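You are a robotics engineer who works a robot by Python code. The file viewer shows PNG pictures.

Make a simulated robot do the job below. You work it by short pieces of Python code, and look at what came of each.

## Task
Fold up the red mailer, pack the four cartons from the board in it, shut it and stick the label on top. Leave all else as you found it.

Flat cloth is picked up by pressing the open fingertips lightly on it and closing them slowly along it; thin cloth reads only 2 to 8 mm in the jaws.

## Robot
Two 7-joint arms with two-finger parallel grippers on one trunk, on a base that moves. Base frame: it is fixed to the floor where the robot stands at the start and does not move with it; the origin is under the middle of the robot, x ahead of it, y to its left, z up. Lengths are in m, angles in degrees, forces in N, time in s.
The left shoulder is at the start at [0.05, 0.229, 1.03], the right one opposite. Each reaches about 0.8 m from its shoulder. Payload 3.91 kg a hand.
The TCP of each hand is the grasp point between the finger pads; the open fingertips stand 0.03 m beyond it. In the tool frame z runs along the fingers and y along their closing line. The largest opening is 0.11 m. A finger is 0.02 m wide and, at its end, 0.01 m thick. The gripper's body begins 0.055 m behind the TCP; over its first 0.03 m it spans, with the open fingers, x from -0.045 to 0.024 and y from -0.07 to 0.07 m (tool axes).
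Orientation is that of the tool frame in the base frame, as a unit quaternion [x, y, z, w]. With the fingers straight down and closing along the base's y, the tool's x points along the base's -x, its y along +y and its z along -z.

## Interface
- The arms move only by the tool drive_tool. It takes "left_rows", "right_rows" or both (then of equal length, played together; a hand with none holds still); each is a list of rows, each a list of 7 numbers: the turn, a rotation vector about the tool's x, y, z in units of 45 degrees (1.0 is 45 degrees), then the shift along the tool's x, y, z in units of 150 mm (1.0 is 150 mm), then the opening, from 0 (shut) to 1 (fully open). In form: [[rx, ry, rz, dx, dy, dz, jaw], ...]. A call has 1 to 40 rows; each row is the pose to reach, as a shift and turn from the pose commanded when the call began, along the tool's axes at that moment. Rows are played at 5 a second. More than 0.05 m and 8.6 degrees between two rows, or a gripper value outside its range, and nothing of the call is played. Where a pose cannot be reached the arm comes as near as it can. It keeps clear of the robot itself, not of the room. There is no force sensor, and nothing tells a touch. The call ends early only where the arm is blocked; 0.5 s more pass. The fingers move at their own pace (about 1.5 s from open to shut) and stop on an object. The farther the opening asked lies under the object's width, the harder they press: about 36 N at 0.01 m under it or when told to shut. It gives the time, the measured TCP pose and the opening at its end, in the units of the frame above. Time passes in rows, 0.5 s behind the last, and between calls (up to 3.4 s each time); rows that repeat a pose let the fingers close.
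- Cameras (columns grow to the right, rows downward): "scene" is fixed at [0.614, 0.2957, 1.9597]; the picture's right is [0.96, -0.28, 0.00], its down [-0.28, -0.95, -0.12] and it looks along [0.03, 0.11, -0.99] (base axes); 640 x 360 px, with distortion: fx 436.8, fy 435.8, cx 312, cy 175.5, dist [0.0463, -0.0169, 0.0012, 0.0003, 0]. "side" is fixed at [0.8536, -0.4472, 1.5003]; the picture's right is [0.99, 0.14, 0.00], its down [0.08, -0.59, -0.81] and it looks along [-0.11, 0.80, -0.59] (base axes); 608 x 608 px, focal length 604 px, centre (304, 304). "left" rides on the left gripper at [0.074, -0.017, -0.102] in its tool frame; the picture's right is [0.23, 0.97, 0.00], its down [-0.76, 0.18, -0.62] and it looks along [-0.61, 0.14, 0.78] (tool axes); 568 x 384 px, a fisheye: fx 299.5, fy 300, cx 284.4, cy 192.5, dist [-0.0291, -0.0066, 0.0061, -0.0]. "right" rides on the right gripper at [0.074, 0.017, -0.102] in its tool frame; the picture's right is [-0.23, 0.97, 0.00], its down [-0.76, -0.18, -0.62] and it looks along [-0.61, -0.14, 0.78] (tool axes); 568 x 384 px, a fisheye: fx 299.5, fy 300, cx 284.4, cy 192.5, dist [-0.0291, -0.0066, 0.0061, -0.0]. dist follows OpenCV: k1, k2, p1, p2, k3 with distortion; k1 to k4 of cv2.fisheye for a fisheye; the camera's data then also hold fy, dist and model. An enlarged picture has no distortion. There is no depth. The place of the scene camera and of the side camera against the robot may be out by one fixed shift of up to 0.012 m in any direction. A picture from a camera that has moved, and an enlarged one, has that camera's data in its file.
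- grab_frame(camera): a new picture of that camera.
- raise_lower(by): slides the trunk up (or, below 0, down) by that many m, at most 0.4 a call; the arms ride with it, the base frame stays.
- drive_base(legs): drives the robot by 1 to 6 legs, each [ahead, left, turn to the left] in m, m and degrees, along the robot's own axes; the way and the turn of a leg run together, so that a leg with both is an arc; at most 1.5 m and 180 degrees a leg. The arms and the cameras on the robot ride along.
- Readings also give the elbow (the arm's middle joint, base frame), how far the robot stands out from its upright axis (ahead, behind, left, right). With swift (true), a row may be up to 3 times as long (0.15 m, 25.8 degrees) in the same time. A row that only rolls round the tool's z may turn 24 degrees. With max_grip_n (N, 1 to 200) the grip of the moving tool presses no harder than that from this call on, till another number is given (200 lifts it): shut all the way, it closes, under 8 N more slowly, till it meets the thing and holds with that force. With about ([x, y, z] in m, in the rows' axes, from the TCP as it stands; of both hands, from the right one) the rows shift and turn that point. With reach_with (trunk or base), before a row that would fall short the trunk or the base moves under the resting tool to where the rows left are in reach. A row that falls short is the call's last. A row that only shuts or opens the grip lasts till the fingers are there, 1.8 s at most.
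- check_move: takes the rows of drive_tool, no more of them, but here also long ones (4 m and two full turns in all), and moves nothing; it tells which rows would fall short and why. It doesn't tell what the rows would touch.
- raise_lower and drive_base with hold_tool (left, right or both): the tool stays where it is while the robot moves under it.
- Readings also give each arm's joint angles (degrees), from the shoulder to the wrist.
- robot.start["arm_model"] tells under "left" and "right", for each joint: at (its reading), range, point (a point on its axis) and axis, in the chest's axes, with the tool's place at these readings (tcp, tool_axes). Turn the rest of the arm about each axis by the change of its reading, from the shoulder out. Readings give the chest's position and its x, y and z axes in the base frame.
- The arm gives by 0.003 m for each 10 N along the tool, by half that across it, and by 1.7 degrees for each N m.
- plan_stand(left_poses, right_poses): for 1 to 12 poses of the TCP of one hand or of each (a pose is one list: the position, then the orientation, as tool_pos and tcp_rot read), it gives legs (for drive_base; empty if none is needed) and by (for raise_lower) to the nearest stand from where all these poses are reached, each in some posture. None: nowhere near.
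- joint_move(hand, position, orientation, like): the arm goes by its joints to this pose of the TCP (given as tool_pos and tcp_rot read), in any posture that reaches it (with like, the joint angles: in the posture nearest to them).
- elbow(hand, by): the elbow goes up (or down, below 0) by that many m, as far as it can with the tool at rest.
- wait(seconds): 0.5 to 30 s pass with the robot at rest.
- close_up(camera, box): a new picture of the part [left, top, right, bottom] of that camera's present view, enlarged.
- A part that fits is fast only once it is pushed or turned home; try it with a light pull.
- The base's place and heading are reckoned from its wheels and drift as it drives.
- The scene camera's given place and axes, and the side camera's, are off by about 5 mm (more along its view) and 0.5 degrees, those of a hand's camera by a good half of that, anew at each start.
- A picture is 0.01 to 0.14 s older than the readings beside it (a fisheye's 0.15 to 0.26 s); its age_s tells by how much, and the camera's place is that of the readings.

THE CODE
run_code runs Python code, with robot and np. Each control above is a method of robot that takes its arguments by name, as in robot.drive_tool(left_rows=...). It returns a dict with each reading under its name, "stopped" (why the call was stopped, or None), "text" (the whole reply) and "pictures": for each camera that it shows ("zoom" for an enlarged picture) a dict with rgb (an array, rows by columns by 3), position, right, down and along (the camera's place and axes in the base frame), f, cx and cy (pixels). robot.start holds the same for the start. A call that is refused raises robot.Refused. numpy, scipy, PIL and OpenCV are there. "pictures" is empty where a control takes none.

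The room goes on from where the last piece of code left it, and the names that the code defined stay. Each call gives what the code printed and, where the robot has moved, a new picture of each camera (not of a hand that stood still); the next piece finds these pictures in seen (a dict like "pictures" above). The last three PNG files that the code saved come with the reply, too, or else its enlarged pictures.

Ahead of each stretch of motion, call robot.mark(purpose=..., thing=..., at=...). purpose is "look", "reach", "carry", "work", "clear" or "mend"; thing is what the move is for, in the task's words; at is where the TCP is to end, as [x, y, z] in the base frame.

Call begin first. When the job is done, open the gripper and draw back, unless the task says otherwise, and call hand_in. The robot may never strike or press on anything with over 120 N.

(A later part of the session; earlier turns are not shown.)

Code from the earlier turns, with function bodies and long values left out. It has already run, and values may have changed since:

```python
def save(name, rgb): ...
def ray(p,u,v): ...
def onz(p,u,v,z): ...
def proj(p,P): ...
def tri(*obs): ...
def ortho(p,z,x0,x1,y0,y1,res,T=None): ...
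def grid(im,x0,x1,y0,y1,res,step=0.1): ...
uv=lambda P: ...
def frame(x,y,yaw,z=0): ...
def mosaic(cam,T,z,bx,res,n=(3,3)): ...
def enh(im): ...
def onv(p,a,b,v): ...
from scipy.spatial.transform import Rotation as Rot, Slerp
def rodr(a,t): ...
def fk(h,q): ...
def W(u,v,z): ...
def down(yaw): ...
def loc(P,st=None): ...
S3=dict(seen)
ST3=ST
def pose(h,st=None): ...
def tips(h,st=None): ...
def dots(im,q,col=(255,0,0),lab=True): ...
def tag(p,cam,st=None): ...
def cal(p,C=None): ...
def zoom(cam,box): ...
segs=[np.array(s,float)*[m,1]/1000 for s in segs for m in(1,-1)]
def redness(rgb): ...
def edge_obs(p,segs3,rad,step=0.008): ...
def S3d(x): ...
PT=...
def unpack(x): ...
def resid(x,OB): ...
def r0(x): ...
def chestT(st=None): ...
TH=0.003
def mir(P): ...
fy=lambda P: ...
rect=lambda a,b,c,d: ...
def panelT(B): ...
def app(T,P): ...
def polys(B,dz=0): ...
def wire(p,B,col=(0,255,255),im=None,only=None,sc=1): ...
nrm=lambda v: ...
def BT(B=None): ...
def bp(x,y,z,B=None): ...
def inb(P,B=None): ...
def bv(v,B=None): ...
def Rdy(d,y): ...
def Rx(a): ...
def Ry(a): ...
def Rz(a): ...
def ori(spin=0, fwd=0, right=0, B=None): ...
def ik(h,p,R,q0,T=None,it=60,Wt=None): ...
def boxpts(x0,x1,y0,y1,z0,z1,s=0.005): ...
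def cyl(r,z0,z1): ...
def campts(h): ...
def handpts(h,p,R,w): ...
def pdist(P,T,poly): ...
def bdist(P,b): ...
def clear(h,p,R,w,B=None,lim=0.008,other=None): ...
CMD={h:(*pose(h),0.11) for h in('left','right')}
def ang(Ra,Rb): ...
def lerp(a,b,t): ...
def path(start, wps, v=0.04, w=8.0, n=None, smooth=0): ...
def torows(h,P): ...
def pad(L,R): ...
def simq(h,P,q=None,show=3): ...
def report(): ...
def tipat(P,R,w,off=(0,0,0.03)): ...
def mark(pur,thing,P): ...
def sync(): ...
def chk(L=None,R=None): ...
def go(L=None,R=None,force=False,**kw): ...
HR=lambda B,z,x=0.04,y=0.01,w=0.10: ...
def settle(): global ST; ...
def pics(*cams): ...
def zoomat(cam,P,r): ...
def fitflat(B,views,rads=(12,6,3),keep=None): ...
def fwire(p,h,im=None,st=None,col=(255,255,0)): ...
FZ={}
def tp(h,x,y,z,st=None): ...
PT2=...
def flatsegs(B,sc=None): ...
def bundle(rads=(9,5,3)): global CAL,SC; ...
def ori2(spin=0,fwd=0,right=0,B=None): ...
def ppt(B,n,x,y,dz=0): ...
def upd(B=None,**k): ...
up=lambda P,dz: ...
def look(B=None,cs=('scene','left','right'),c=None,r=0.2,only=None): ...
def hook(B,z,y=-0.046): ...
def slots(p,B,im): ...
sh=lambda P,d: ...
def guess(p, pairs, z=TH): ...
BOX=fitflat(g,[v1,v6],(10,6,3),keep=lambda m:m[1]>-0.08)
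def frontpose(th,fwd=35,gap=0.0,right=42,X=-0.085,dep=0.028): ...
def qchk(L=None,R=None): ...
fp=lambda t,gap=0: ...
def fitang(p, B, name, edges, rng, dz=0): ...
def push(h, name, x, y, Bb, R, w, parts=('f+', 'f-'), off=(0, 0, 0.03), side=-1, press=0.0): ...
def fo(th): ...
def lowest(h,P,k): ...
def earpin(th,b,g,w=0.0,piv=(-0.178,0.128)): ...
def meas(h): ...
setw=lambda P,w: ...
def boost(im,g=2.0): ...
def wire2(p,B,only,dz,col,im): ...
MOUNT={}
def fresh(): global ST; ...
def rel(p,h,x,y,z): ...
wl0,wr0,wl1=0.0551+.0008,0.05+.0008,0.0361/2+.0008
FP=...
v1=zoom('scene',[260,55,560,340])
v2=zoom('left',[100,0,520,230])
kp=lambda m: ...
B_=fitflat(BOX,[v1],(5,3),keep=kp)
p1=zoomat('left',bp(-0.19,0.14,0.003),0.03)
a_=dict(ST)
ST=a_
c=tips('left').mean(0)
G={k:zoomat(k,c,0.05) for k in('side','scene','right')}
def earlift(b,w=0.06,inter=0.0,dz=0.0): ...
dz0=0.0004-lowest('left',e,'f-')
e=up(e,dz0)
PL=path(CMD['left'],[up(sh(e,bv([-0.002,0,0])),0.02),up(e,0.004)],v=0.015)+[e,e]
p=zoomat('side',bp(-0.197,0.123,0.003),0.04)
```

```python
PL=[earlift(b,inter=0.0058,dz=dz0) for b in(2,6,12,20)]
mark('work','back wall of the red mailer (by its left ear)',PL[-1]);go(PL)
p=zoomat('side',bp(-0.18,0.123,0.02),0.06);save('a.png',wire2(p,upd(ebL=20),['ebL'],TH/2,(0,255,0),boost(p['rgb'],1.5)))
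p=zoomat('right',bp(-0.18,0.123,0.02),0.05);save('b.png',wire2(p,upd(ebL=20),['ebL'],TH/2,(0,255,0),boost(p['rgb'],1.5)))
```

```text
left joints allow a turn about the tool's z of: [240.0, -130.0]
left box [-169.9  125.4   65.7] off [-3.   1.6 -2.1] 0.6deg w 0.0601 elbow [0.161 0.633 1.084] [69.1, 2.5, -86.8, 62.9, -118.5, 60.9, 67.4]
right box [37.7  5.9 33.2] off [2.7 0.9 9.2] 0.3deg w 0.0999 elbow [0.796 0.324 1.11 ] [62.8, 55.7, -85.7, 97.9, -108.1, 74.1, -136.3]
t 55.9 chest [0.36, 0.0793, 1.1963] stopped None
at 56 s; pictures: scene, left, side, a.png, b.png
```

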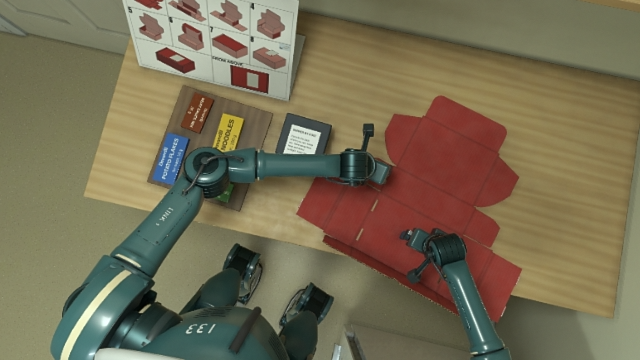

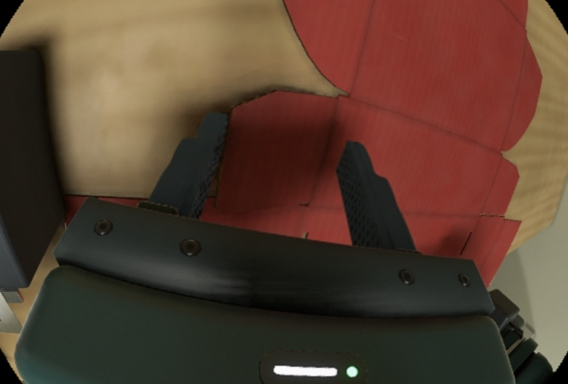

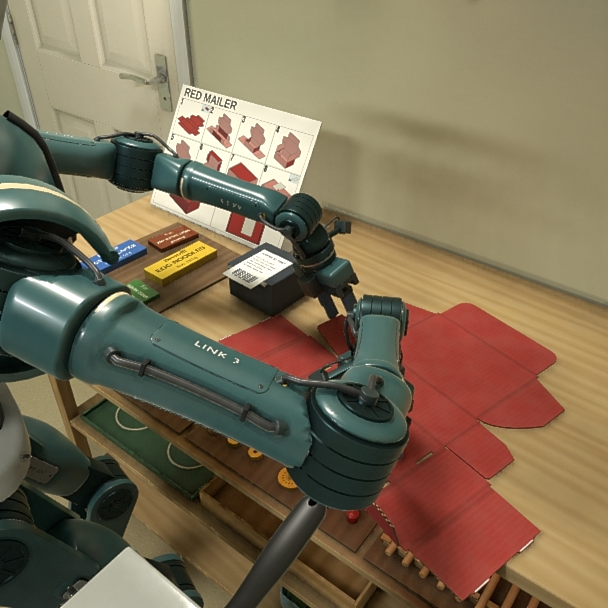

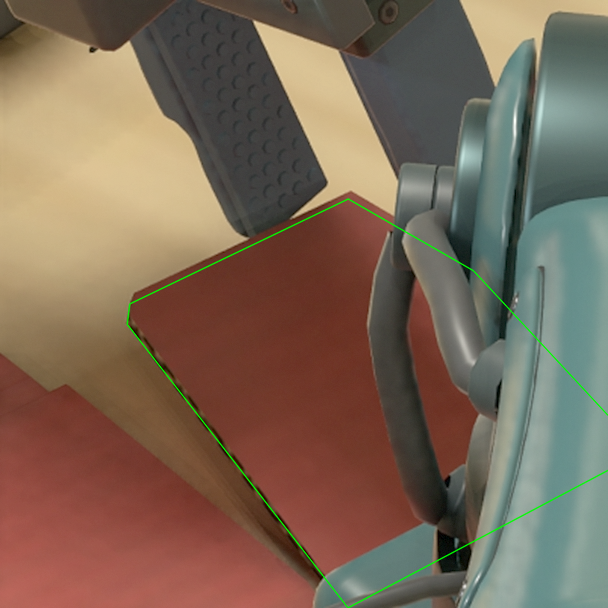

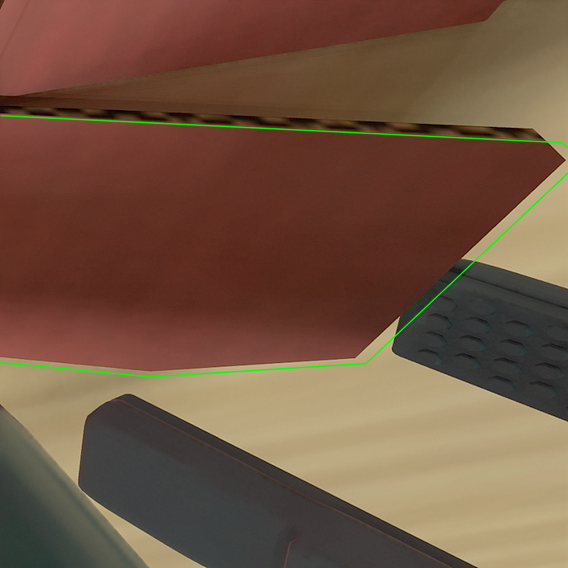

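```python
dX=bv([0.002,0,0])
PL=[earlift(b,inter=i,dz=dz0) for b,i in((29,.0056),(38,.0052),(47,.0045),(56,.004),(65,.0035),(72,.003))]
g0=sh(earpin(0,73,-17),dX)
a=PL[-1]
PL+=[(lerp(a,g0,t)[0],lerp(a,g0,t)[1],w) for t,w in((0.05,0.045),(0.22,0.03),(0.42,0.015),(0.62,0),(0.82,0),(1,0),(1,0))]
print([clear('left',*P,B=upd(ebL=73),other=CMD['right']) for P in PL[5::2]])
mark('work','back wall of the red mailer (by its left ear)',PL[-1]);go(PL,max_grip_n=10)
p=zoomat('side',bp(-0.15,0.123,0.04),0.08);save('a.png',wire2(p,upd(ebL=73),['ebL'],TH/2,(0,255,0),boost(p['rgb'],1.5)))
p=zoom('left',[150,20,420,260]);save('b.png',wire2(p,upd(ebL=73),['ebL','back'],TH/2,(0,255,0),boost(p['rgb'],1.5)))
```

```text
[{'f-:ebL': -0.3}, {'f-:ebL': -1.5}, {'f-:ebL': -0.3}, {'f+:ebL': 0.4, 'f-:ebL': 0.2}]
left joints allow a turn about the tool's z of: [240.0, -130.0]
left box [-139.2  122.4   67. ] off [-1.  -2.4  0.2] 0.4deg w 0.0358 elbow [0.189 0.62  1.086] [69.0, -2.9, -86.4, 57.0, -117.8, 59.8, 66.4]
right box [37.6  6.  33.2] off [2.6 1.  9.2] 0.2deg w 0.0999 elbow [0.796 0.324 1.11 ] [62.8, 55.7, -85.7, 97.9, -108.1, 74.2, -136.3]
t 59.1 chest [0.3607, 0.0803, 1.1967] stopped None
at 61 s; pictures: scene, left, side, a.png, b.png
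```

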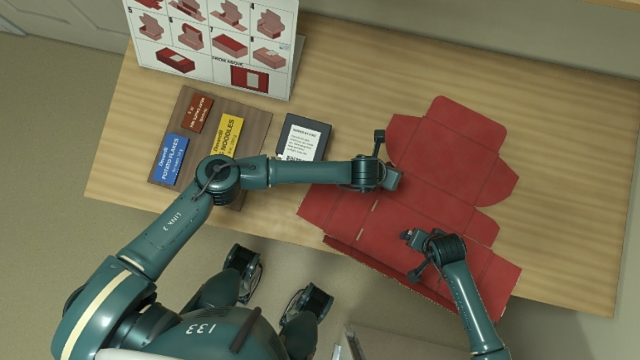

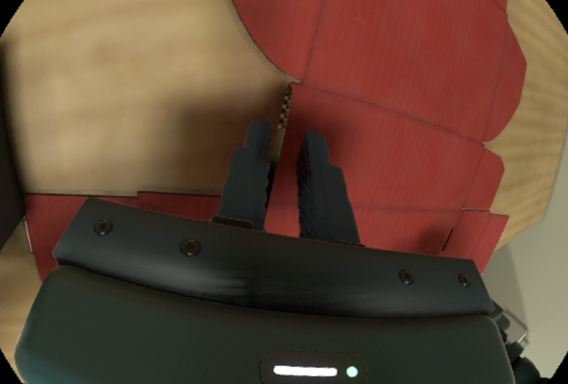

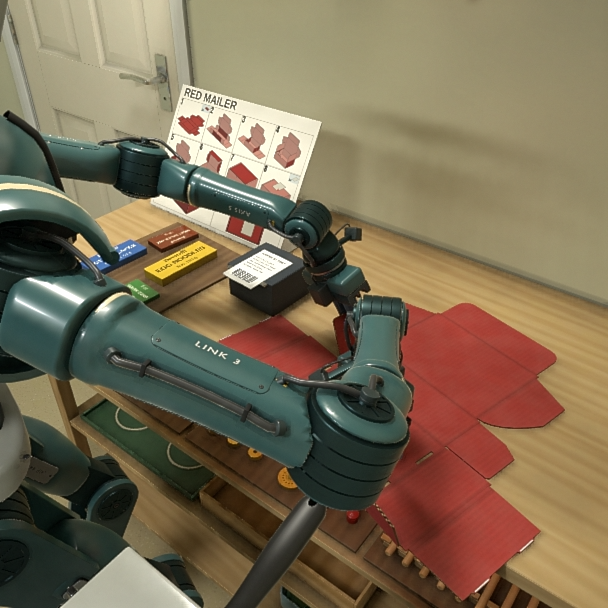

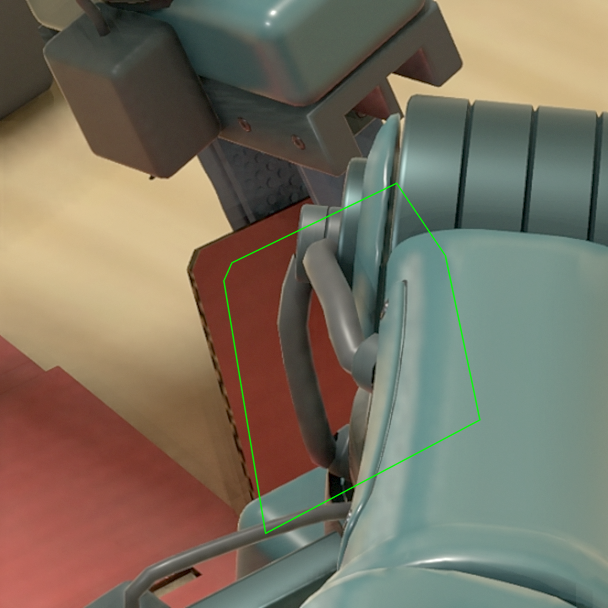

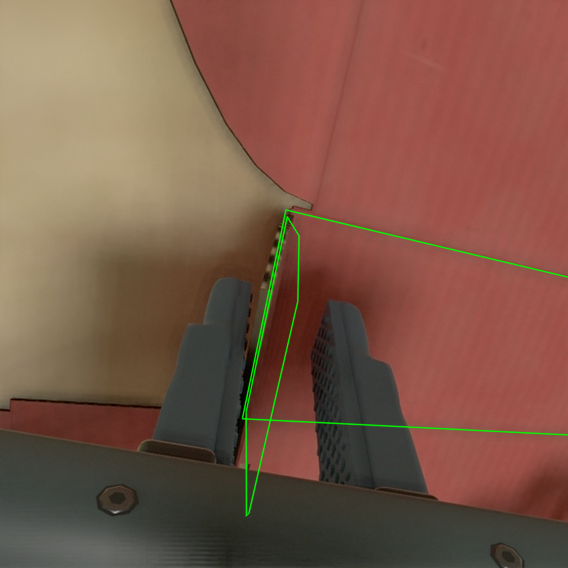

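```python
dX=bv([0.001,0,0])
go([CMD['left']],max_grip_n=10)
from scipy.interpolate import PchipInterpolator as PC
key=np.array([(0,73,-17),(15,70,-6),(30,64,5),(45,55,17),(60,42,30),(75,25,43),(86,8,52)],float)
kb,kg=PC(key[:,0],key[:,1]),PC(key[:,0],key[:,2])
sw=lambda th:sh(earpin(th,float(kb(th)),float(kg(th))),dX)
for th in(15,30,45,60,68,75,81,86): print(th,{k:v for k,v in clear('left',*setw(sw(th),0.003),B=upd(back=th,ebL=float(kb(th))),lim=0.015,other=CMD['right']).items() if 'ebL' not in k},{k:v for k,v in clear('right',*meas('right'),B=upd(back=th),lim=0.025).items() if 'base' not in k and 'table' not in k})
if ST['left_gripper_width']<0.006:
    PL=[sw(t) for t in(3,8,15,23,31,38,45)]
    mark('work','back wall of the red mailer',sw(86));go(PL,max_grip_n=10)
    Bn=upd(back=45,ebL=55)
    p=zoomat('side',bp(0,0.15,0.1),0.25);save('a.png',wire(p,Bn))
    p=zoomat('left',CMD['left'][0],0.06);save('b.png',wire(p,Bn,im=boost(p['rgb'],1.5),only=['ebL','back','duL']))
```

```text
left joints allow a turn about the tool's z of: [240.0, -130.0]
left box [-139.4  122.2   66.5] off [-1.2 -2.6 -0.3] 0.2deg w 0.0025 elbow [0.189 0.62  1.087] [69.0, -2.9, -86.5, 57.1, -117.9, 59.9, 66.3]
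right box [37.6  6.  33.2] off [2.6 1.  9.2] 0.2deg w 0.0999 elbow [0.796 0.324 1.11 ] [62.8, 55.7, -85.7, 97.9, -108.1, 74.2, -136.3]
t 62.2 chest [0.3606, 0.0804, 1.1967] stopped None
15 {} {}
30 {} {}
45 {} {}
60 {} {}
68 {} {}
75 {} {}
81 {'cam:duL': 2.0} {}
86 {'cam:duL': -1.5} {}
left joints allow a turn about the tool's z of: [320.0, -150.0]
left box [-159.2   78.3   75.6] off [-0.8  1.2 -0.6] 0.9deg w 0.0037 elbow [0.097 0.638 1.074] [66.1, 14.4, -90.8, 83.5, -126.6, 42.4, 60.7]
right box [37.6  6.  33.2] off [2.6 1.  9.2] 0.2deg w 0.0999 elbow [0.798 0.324 1.11 ] [62.7, 55.6, -85.8, 97.8, -108.2, 74.0, -136.4]
t 64.2 chest [0.3609, 0.0795, 1.1979] stopped None
at 64 s; pictures: scene, left, side, a.png, b.png
```

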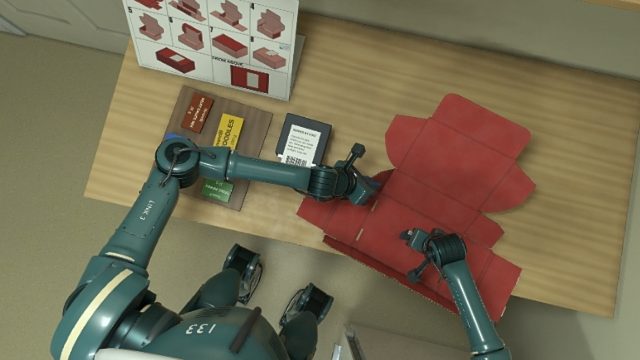

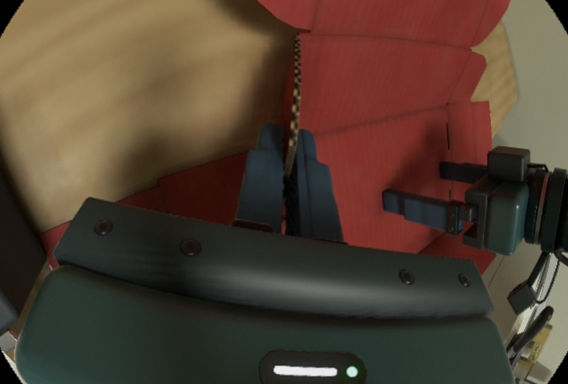

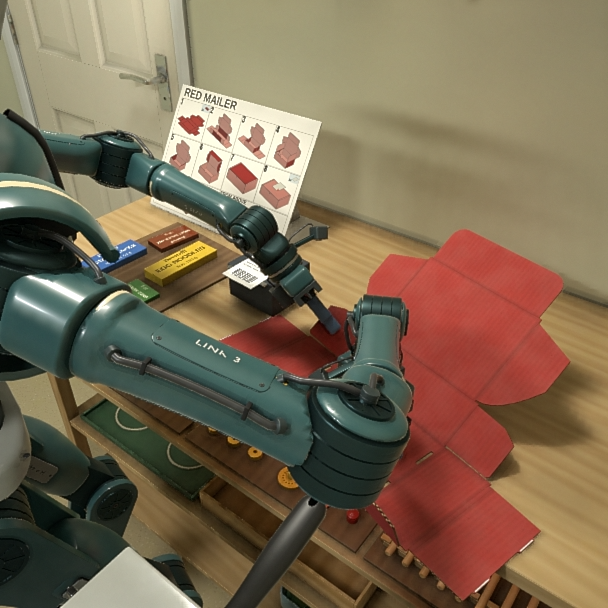

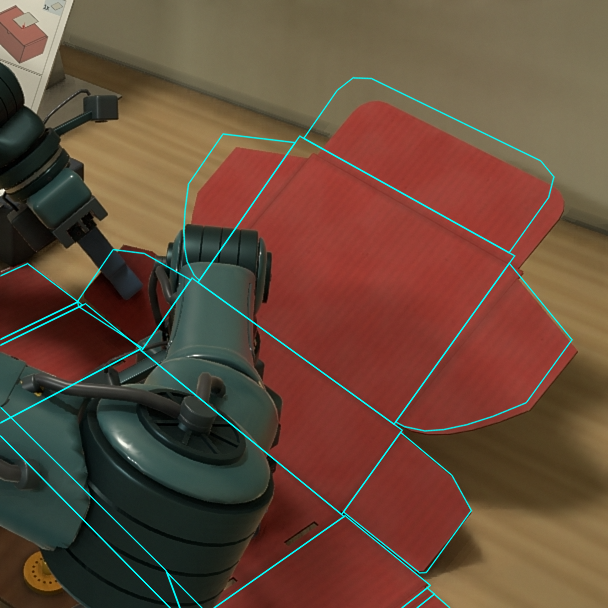

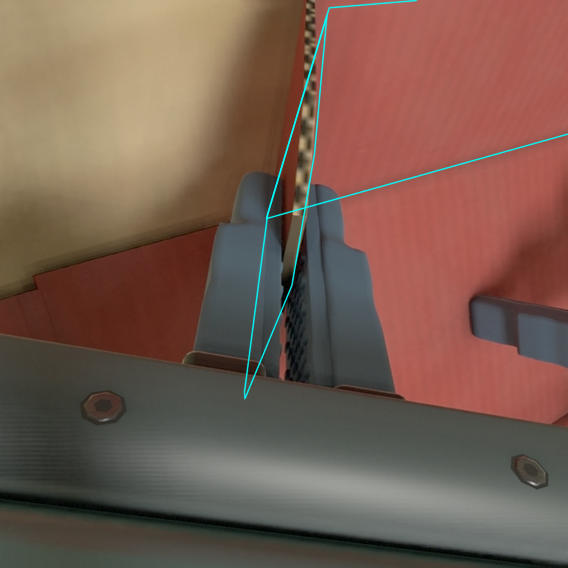

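```python
key=np.array([(30,64,5),(45,55,17),(60,43,29),(75,25,41),(85,8,46),(88,-2,49)],float)
kb,kg=PC(key[:,0],key[:,1]),PC(key[:,0],key[:,2])
ths=(51,57,63,68,73,77,81,84,86.5,88)
for th in ths: print(th,{k:v for k,v in clear('left',*setw(sw(th),0.003),B=upd(back=th,ebL=float(kb(th))),lim=0.015,other=CMD['right']).items() if 'ebL' not in k})
PL=path(CMD['left'],[sw(t) for t in ths],w=7.5)
mark('work','back wall of the red mailer',PL[-1]);go(PL,max_grip_n=10)
Bn=upd(back=88,ebL=-2)
p=zoomat('side',bp(0,0.1,0.12),0.25);save('a.png',wire(p,Bn))
p=zoomat('side',bp(-0.18,0.08,0.08),0.1);save('b.png',wire(p,Bn,im=boost(p['rgb'],1.5),only=['ebL','back','duL']))
p=zoomat('scene',bp(0,0.05,0.08),0.2);save('c.png',wire(p,Bn))
```

```text
51 {}
57 {}
63 {}
68 {}
73 {}
77 {}
81 {'body:disp': 12.7, 'cam:duL': 10.6}
84 {'body:disp': 14.2, 'cam:duL': 5.2}
86.5 {'cam:duL': -0.2}
88 {'cam:duL': 4.8}
left joints allow a turn about the tool's z of: [110.0, -270.0]
left box [-186.    81.    51.8] off [-1.8 -4.6 -4.4] 2.0deg w 0.0162 elbow [0.106 0.633 1.068] [64.6, 12.6, -85.9, 61.8, -73.5, 51.0, -57.1]
right box [37.7  6.  33.2] off [2.7 1.  9.2] 0.3deg w 0.0999 elbow [0.798 0.324 1.114] [62.7, 55.6, -85.8, 97.7, -108.2, 73.9, -136.4]
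t 66.7 chest [0.3603, 0.0798, 1.1981] stopped None
at 67 s; pictures: scene, left, side, a.png, b.png, c.png
```

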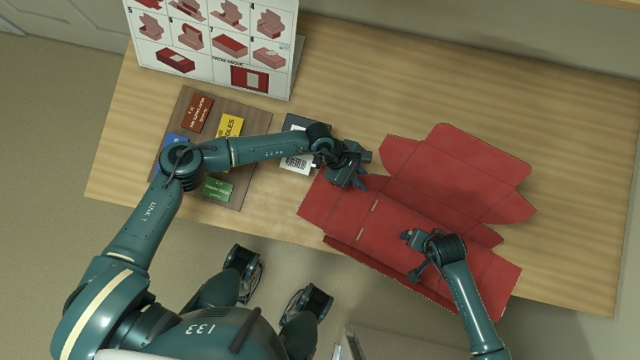

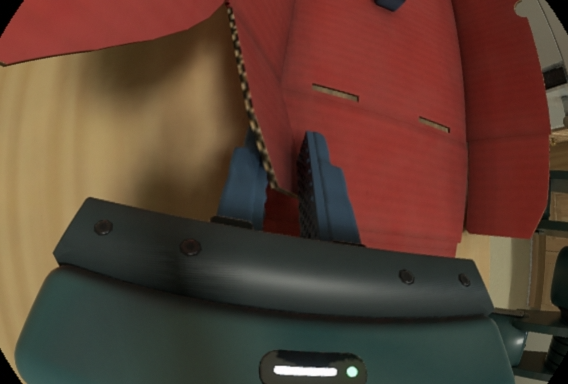

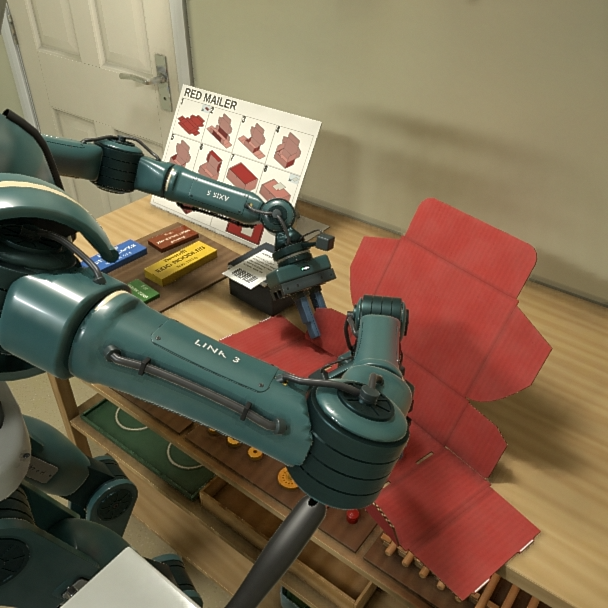

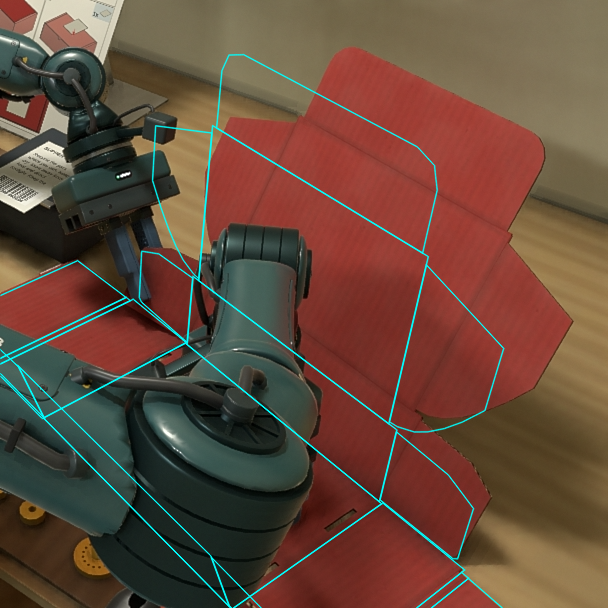

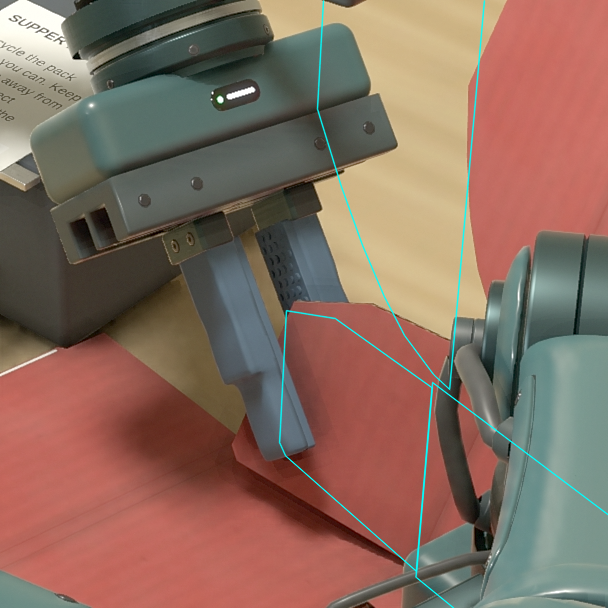

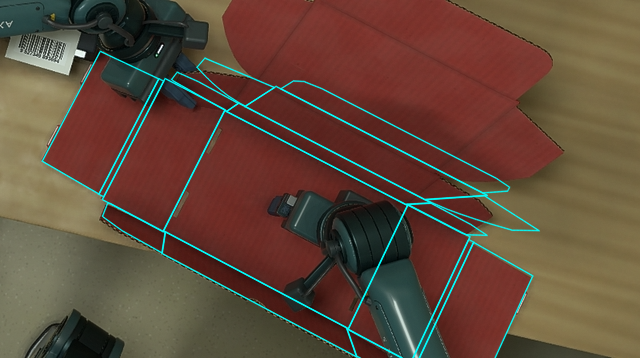

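```python
go([CMD['left']]*3,max_grip_n=200)
p=zoomat('side',bp(0,0.1,0.12),0.25);save('a.png',wire(p,Bn))
p=zoomat('side',bp(-0.18,0.08,0.08),0.1);save('b.png',wire(p,Bn,im=boost(p['rgb'],1.5),only=['ebL','back','duL']))
```

```text
left joints allow a turn about the tool's z of: [110.0, -270.0]
left box [-186.2   84.7   52.1] off [-2.  -1.  -4.1] 0.7deg w 0.0049 elbow [0.107 0.636 1.069] [65.1, 12.6, -86.6, 61.8, -74.6, 50.6, -56.6]
right box [37.8  7.8 32.7] off [2.8 2.8 8.7] 0.5deg w 0.0994 elbow [0.799 0.324 1.111] [62.6, 55.8, -85.6, 97.7, -107.8, 73.7, -136.7]
t 67.4 chest [0.3606, 0.0802, 1.1982] stopped None
at 67 s; pictures: scene, left, side, a.png, b.png
```

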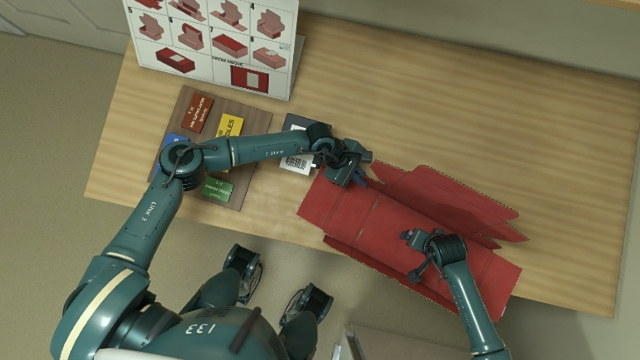

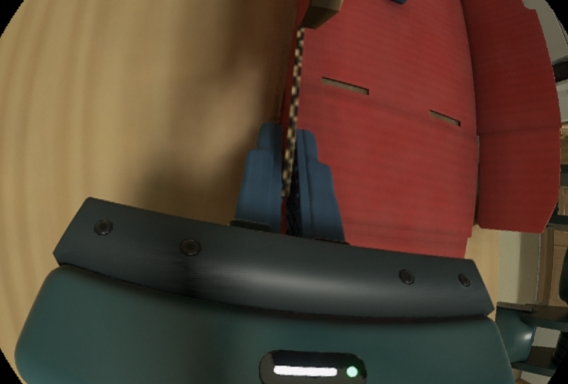

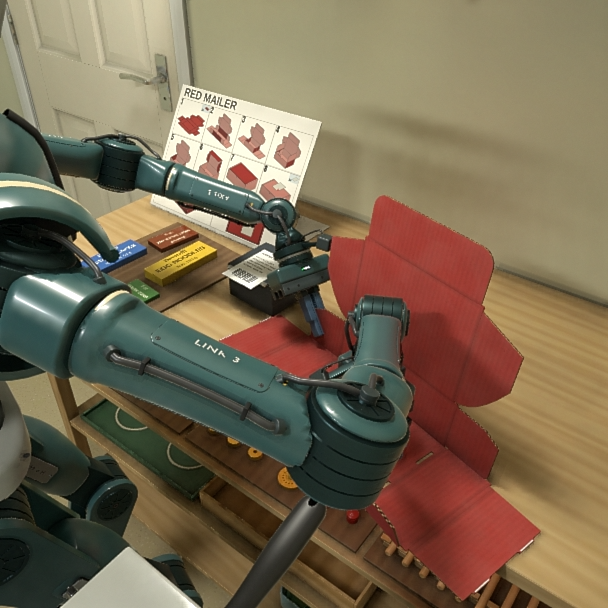

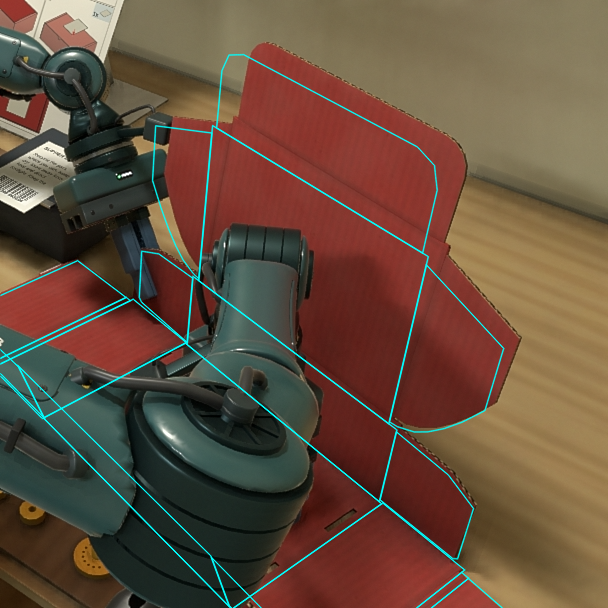

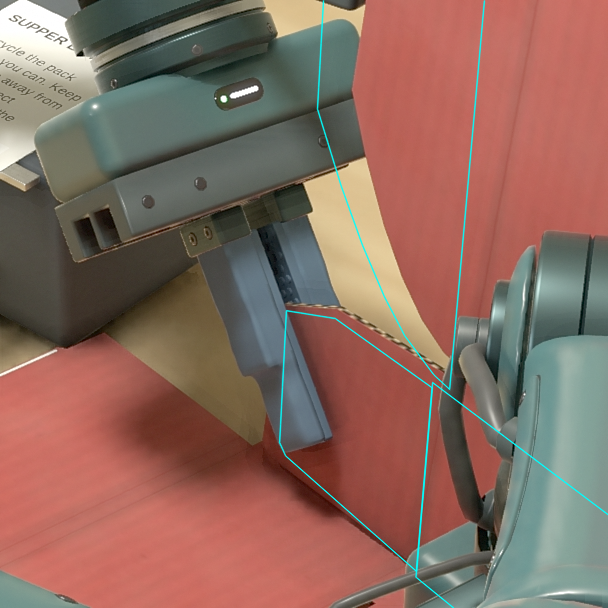

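```python
Bn=upd(back=88,ebL=-2);T0=panelT(Bn)['ebL']
Pm=(meas('left')[0],CMD['left'][1],0.0)
Grel=np.linalg.inv(T0)@np.r_[np.c_[Pm[1],Pm[0]],[[0,0,0,1]]]
def rigid(name,Bb,G,w=0.0):
    T=panelT(Bb)[name]@G;return (T[:3,3],T[:3,:3],w)
of=lambda th:rigid('ebL',upd(back=th,ebL=np.interp(th,[88,130],[-2,-9])),Grel)
for th in(88,110,130,140,146): print(th,{k:v for k,v in clear('left',*setw(of(th),0.005),B=upd(back=min(th-5,140),ebL=-3),lim=0.015).items() if 'ebL' not in k})
sb=tipat(bp(0.285,0.0,0.10),ori(-10),0.05)
PR=path(CMD['right'],[up(CMD['right'],0.06),sh(up(CMD['right'],0.12),bv([0.06,-0.01,0])),sb],smooth=1,v=0.04)
print([{k:v for k,v in clear('right',*a,B=upd(back=82),lim=0.015).items()} for a in PR])
print([clear('right',*sb,B=upd(back=t,lid=5),lim=0.03) for t in(100,120,140)])
simq('right',PR);ths=(95,102,109,116,123,130,137,143,146);simq('left',[of(t) for t in ths],show=1)
print(chk([of(88)]*len(PR)+[of(t) for t in ths],PR))
```

```text
88 {'body:disp': 14.8, 'cam:duL': -0.9}
110 {'body:disp': 12.9, 'cam:duL': 0.5}
130 {'f+:outL': 11.9, 'f+:table': 14.9, 'body:label': 11.2, 'cam:duL': -0.8}
140 {'f+:outL': 8.7, 'f+:table': 11.7, 'body:label': 14.1, 'cam:duL': -0.8}
146 {'f+:outL': 6.6, 'f+:table': 9.6, 'body:inL': 8.6, 'body:table': 11.6, 'cam:duL': 0.8}
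[{}, {}, {}, {}, {}, {}, {}, {}, {}]
[{}, {}, {}]
right 0 [  65   57  -85  101 -106   77 -136] err 0mm 0 elbow [0.8  0.32 1.12]
right 3 [  71   68  -80  103  -99   84 -145] err 0mm 0 elbow [0.82 0.27 1.16]
right 6 [  71   75  -80   91  -95   82 -159] err 0mm 0 elbow [0.82 0.23 1.17]
right 8 [  70   76  -79   78  -93   81 -169] err 0mm 0 elbow [0.82 0.23 1.17]
left 0 [ 66  15 -89  69 -81  44 -54] err 0mm 0 elbow [0.09 0.64 1.07]
left 1 [ 66  17 -92  75 -88  37 -50] err 0mm 0 elbow [0.08 0.64 1.08]
left 2 [ 67  19 -96  80 -98  32 -45] err 0mm 0 elbow [0.07 0.64 1.08]
left 3 [  68   20  -99   84 -112   28  -36] err 0mm 0 elbow [0.07 0.64 1.08]
left 4 [  65   21  -98   87 -128   27  -28] err 0mm 0 elbow [0.06 0.64 1.07]
left 5 [  61   22  -95   90 -143   29  -24] err 0mm 0 elbow [0.05 0.63 1.05]
left 6 [  55   23  -91   92 -158   30  -21] err 0mm 0 elbow [0.04 0.61 1.03]
left 7 [  41   22  -77   93 -164   32  -34] err 0mm 0 elbow [0.03 0.57 0.98]
left 8 [  31   19  -64   94 -164   34  -49] err 0mm 0 elbow [0.04 0.53 0.95]
True
at 67 s; pictures: scene, side
```

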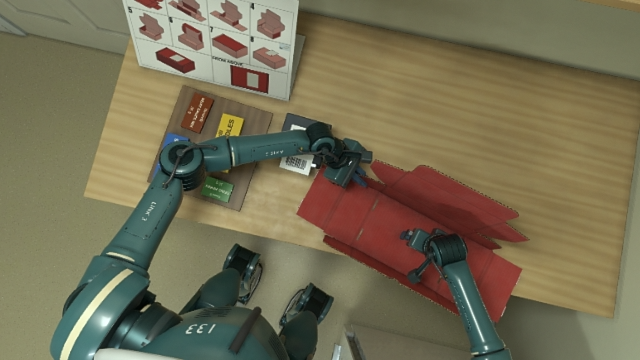

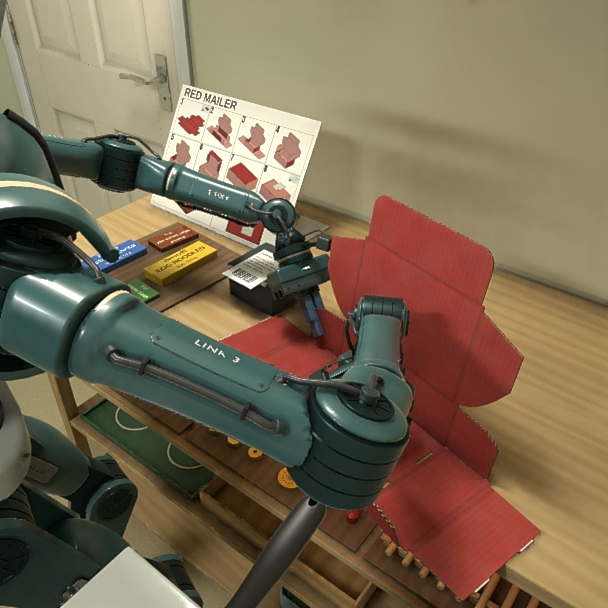

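```python
sb=tipat(bp(0.28,0.01,0.09),ori(-20),0.10)
PR=path(CMD['right'],[up(CMD['right'],0.05),sh(up(CMD['right'],0.11),bv([0.06,-0.005,0])),sb],smooth=1,v=0.045)
PL=[of(88)]*(len(PR)-1)+[of(t) for t in(94,101,108,116)]
mark('work','back wall of the red mailer',of(146));go(PL,PR)
Bn=upd(back=110,ebL=-3,lid=4)
p=zoomat('side',bp(0,0.03,0.12),0.27);save('a.png',wire(p,Bn))
p=zoomat('side',bp(-0.25,0.05,0.08),0.12);save('b.png',boost(p['rgb'],1.4))
```

```text
left joints allow a turn about the tool's z of: [220.0, -250.0]
right joints allow a turn about the tool's z of: [330.0, -10.0]
left box [-186.8   65.    48.6] off [-1.  -0.4 -1.4] 0.5deg w 0.0044 elbow [0.066 0.641 1.082] [68.2, 20.4, -99.1, 84.2, -110.7, 27.7, -36.2]
right box [282.7   9.9 123.9] off [ 2.7 -0.1  3.9] 0.6deg w 0.0993 elbow [0.825 0.242 1.168] [70.3, 73.9, -79.6, 76.4, -93.6, 80.1, -158.1]
t 70.4 chest [0.3628, 0.0796, 1.1966] stopped None
at 70 s; pictures: scene, right, left, side, a.png, b.png
```

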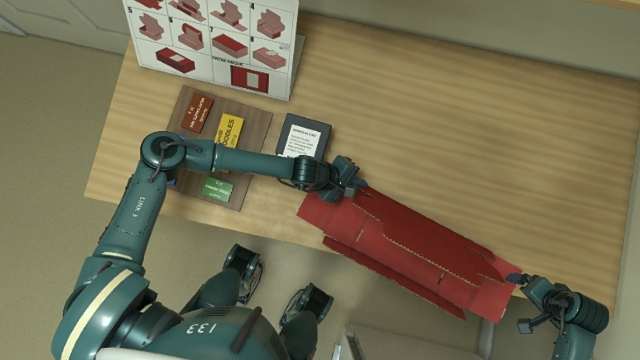

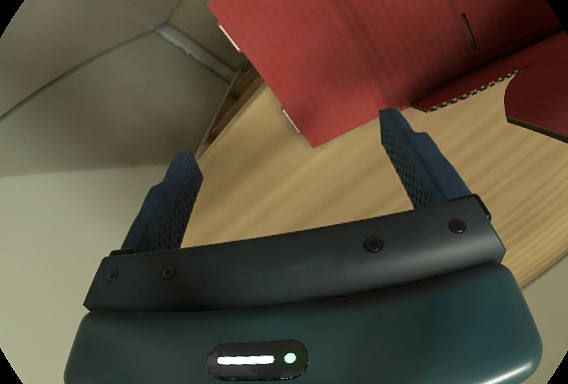

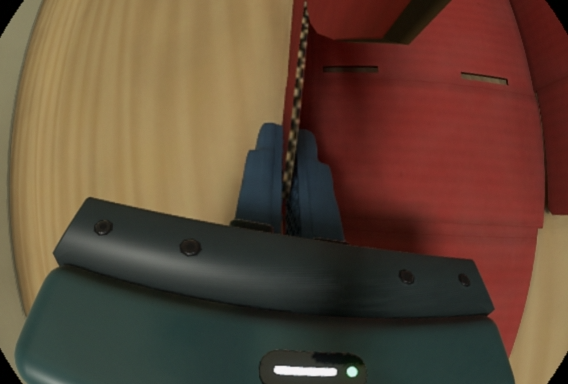

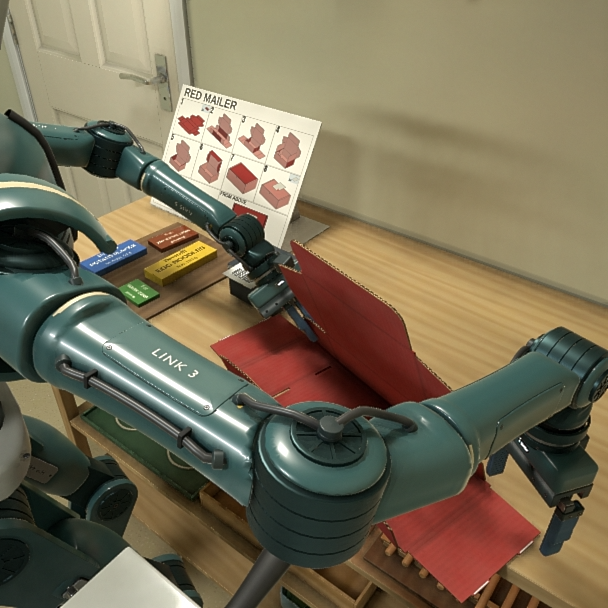

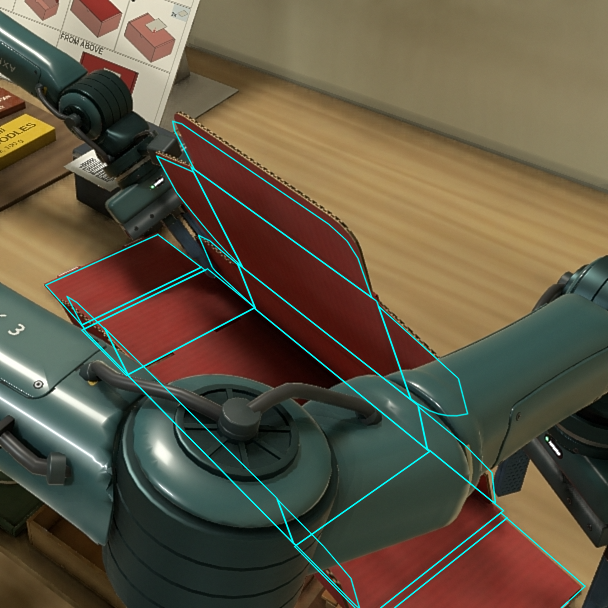

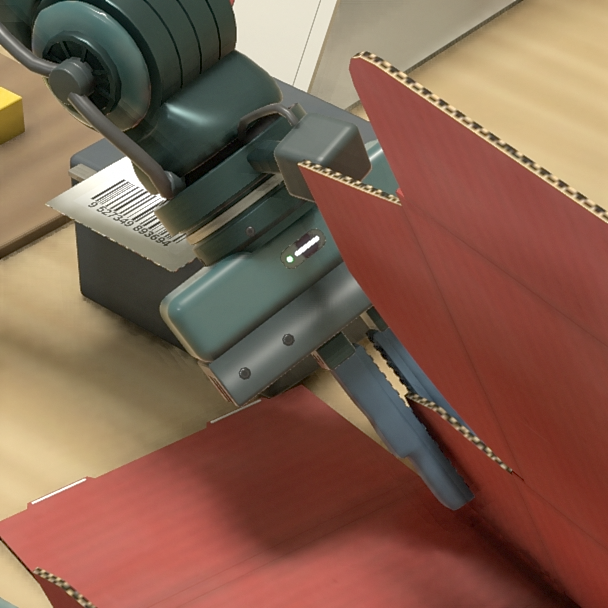

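```python
mark('work','back wall of the red mailer',of(146));go([of(t) for t in(123,130,137,143,146)])
p=zoomat('side',bp(0,0.0,0.1),0.27);save('a.png',wire(p,upd(back=138,ebL=-3,lid=7)))
ofb=lambda th:rigid('ebL',upd(back=th,ebL=np.interp(th,[80,88,130],[3,-2,-9])),Grel)
print([{k:v for k,v in clear('left',*setw(ofb(t),0.005),B=upd(back=t-3),lim=0.015).items() if 'ebL' not in k} for t in(88,82,78)])
go([ofb(t) for t in(139,131,123,115,107,99,92,86,82)])
p=zoomat('side',bp(0,0.05,0.12),0.27);save('b.png',wire(p,upd(back=80,lid=-3)))
p=zoomat('scene',bp(0,0.05,0.05),0.22);save('c.png',wire(p,upd(back=80,lid=-3)))
```

```text
left joints allow a turn about the tool's z of: [120.0, -90.0]
left box [-187.5   44.5   39.5] off [-2.  -0.3  1.8] 1.4deg w 0.0039 elbow [0.033 0.53  0.946] [30.6, 19.6, -64.1, 94.2, -162.7, 34.0, -48.8]
right box [282.4  10.  123.8] off [2.4 0.  3.8] 0.6deg w 0.0993 elbow [0.825 0.242 1.168] [70.2, 73.9, -79.7, 76.4, -93.6, 80.0, -158.1]
t 72.3 chest [0.3623, 0.0809, 1.1984] stopped None
[{'body:disp': 14.8, 'cam:duL': -0.5}, {'cam:duL': -1.1}, {'cam:duL': -1.2}]
left joints allow a turn about the tool's z of: [120.0, -240.0]
left box [-187.8   85.7   51.1] off [-1.7  0.  -1. ] 0.2deg w 0.0021 elbow [0.121 0.601 1.014] [52.3, 8.0, -60.4, 59.9, -97.2, 66.2, -50.6]
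right box [282.6  10.  123.7] off [2.6 0.  3.7] 0.6deg w 0.0993 elbow [0.825 0.242 1.168] [70.2, 73.9, -79.7, 76.4, -93.6, 80.0, -158.1]
t 75.7 chest [0.3625, 0.0808, 1.1984] stopped None
at 76 s; pictures: scene, left, side, a.png, b.png, c.png
```

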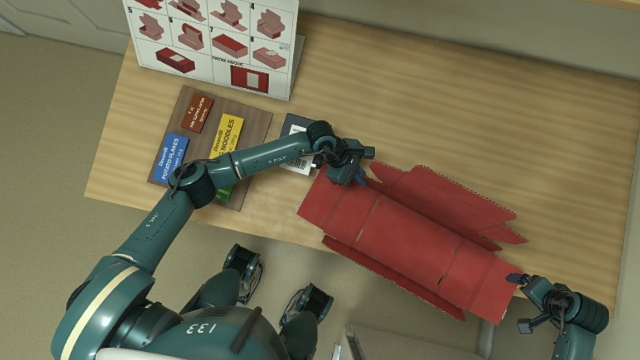

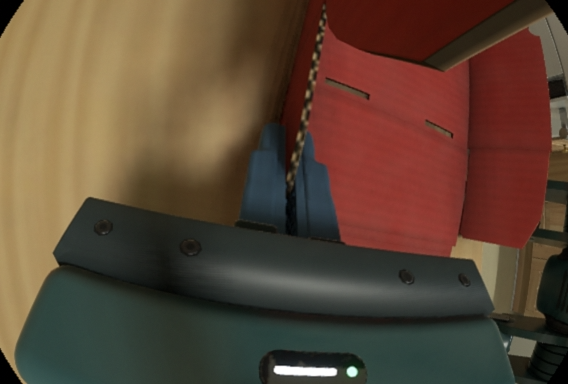

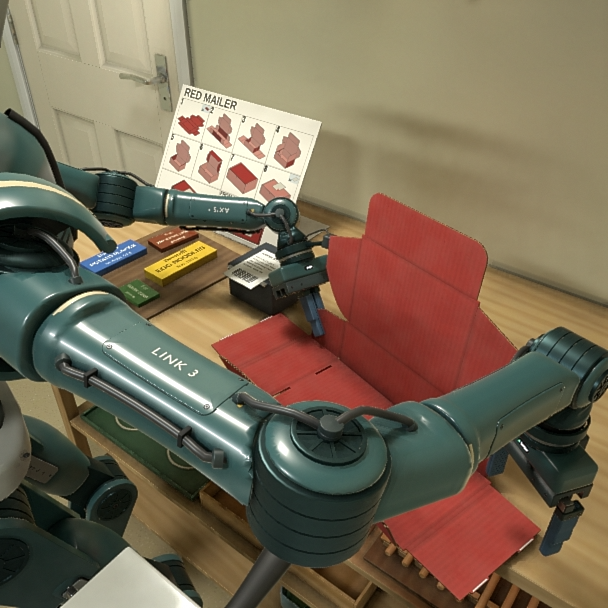

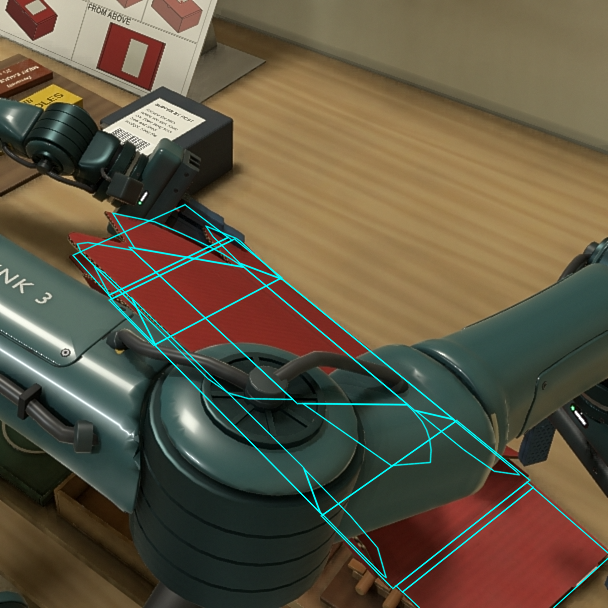

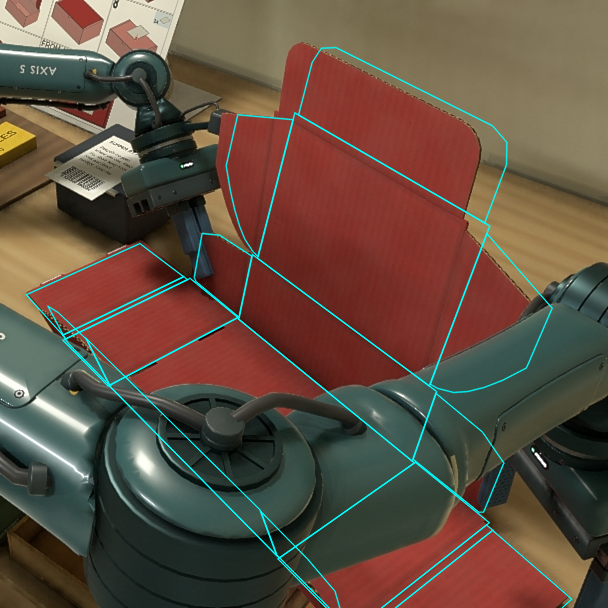

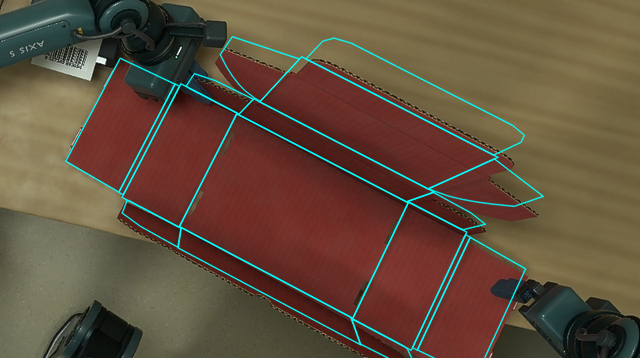

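```python
BOX.update(back=72,ebL=20,lid=0,front=70)
hold=tipat(bp(0.06,0.01,-0.006),ori(0),0.08)
PR=path(CMD['right'],[sh(up(hold,0.05),bv([0.08,0,0])),up(hold,0.03),up(hold,0.013)],smooth=1,v=0.045)+[up(hold,0.005),hold]
print([{k:v for k,v in clear('right',*a,lim=0.012).items()} for a in PR[:-2]])
Rp=ori2(90,12,30)
def earpush(name,b,B=None,a=0.058,r=0.04,R=None,h='left',press=0.0):
    sx=-1 if name[2]=='L' else 1;sy=1 if name[1]=='b' else -1
    return push(h,name,sx*(0.1202+a),sy*(0.0815+r),upd(B,**{name:b}),Rp if R is None else R,0.0,press=press)
for b in(10,20,45,70,100,120,145):
    P=earpush('ebL',b);print(b,np.round(inb(P[0]),3),{k:v for k,v in clear('left',*P,B=upd(ebL=b),lim=0.015,other=hold).items()})
c0=CMD['left'];o1=setw(c0,0.025)
o2=(c0[0]-c0[1][:,2]*0.045+bv([0,0.004,0.012]),c0[1],0.025)
print(clear('left',*o1,B=upd(back=78,ebL=5),lim=0.015),clear('left',*o2,lim=0.015))
```

```text
[{}, {}, {}, {}, {}, {'f+:base': 4.0, 'f+:table': 7.0, 'f-:base': 4.0, 'f-:table': 7.0}]
10 [-0.198  0.107  0.059] {'f+:ebL': -0.0, 'f-:ebL': 12.8}
20 [-0.199  0.094  0.063] {'f+:ebL': -0.0, 'f-:ebL': 12.6}
45 [-0.189  0.062  0.074] {'f+:ebL': 0.0, 'f-:ebL': 8.6}
70 [-0.168  0.041  0.08 ] {'f+:ebL': 0.0, 'f-:ebL': 3.0}
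100 [-0.136  0.032  0.083] {'f+:ebL': 1.5, 'f-:ebL': 0.0}
120 [-0.117  0.035  0.082] {'f+:ebL': 4.3, 'f-:ebL': 0.0}
145 [-0.094  0.048  0.078] {'f+:ebL': 7.1, 'f-:ebL': -0.0}
{'f+:ebL': 10.2, 'f-:ebL': 9.2, 'cam:duL': -0.3} {'f+:ebL': 8.0}
at 76 s; pictures: none, as the robot has not moved
```

```python
o3=sh(earpush('ebL',10),bv([-0.006,0.012,0.03]));print(clear('left',*o3,lim=0.02),clear('left',*sh(earpush('ebL',10),bv([0,0.01,0])),lim=0.02))
PL=[c0]*(len(PR)-3)+[o1,o1,o1]+path(o1,[o2,setw(sh(o2,bv([0,0.012,0.0])),0.005),o3],v=0.02,smooth=1)
print([clear('left',*a,B=upd(ebL=15)) for a in PL[len(PR):]])
mark('reach','back left ear of the red mailer',PL[-1]);go(PL,PR)
V1=zoomat('scene',bp(-0.05,0.03,0.05),0.17);V2=zoomat('side',bp(-0.05,0.05,0.1),0.22)
save('a.png',wire(V1,BOX));save('b.png',wire(V2,BOX))
```

```text
{} {'cam:duL': 13.6}
[{'f+:ebL': 1.8}, {'f+:ebL': 1.8}, {'f+:ebL': 5.9}, {}, {}, {}, {}]
left joints allow a turn about the tool's z of: [130.0, -240.0]
right joints allow a turn about the tool's z of: [320.0, -30.0]
left box [-204.2  117.3   87. ] off [-0.7 -1.6 -2. ] 0.1deg w 0.0001 elbow [0.101 0.622 1.04 ] [57.4, 12.0, -65.7, 71.4, -114.5, 63.2, -43.6]
right box [61.  10.7 32.5] off [1.  0.7 8.5] 0.4deg w 0.0802 elbow [0.803 0.316 1.114] [63.3, 57.5, -86.5, 95.6, -106.7, 72.4, -140.5]
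t 79.1 chest [0.3604, 0.08, 1.1982] stopped None
at 79 s; pictures: scene, right, left, side, a.png, b.png
```

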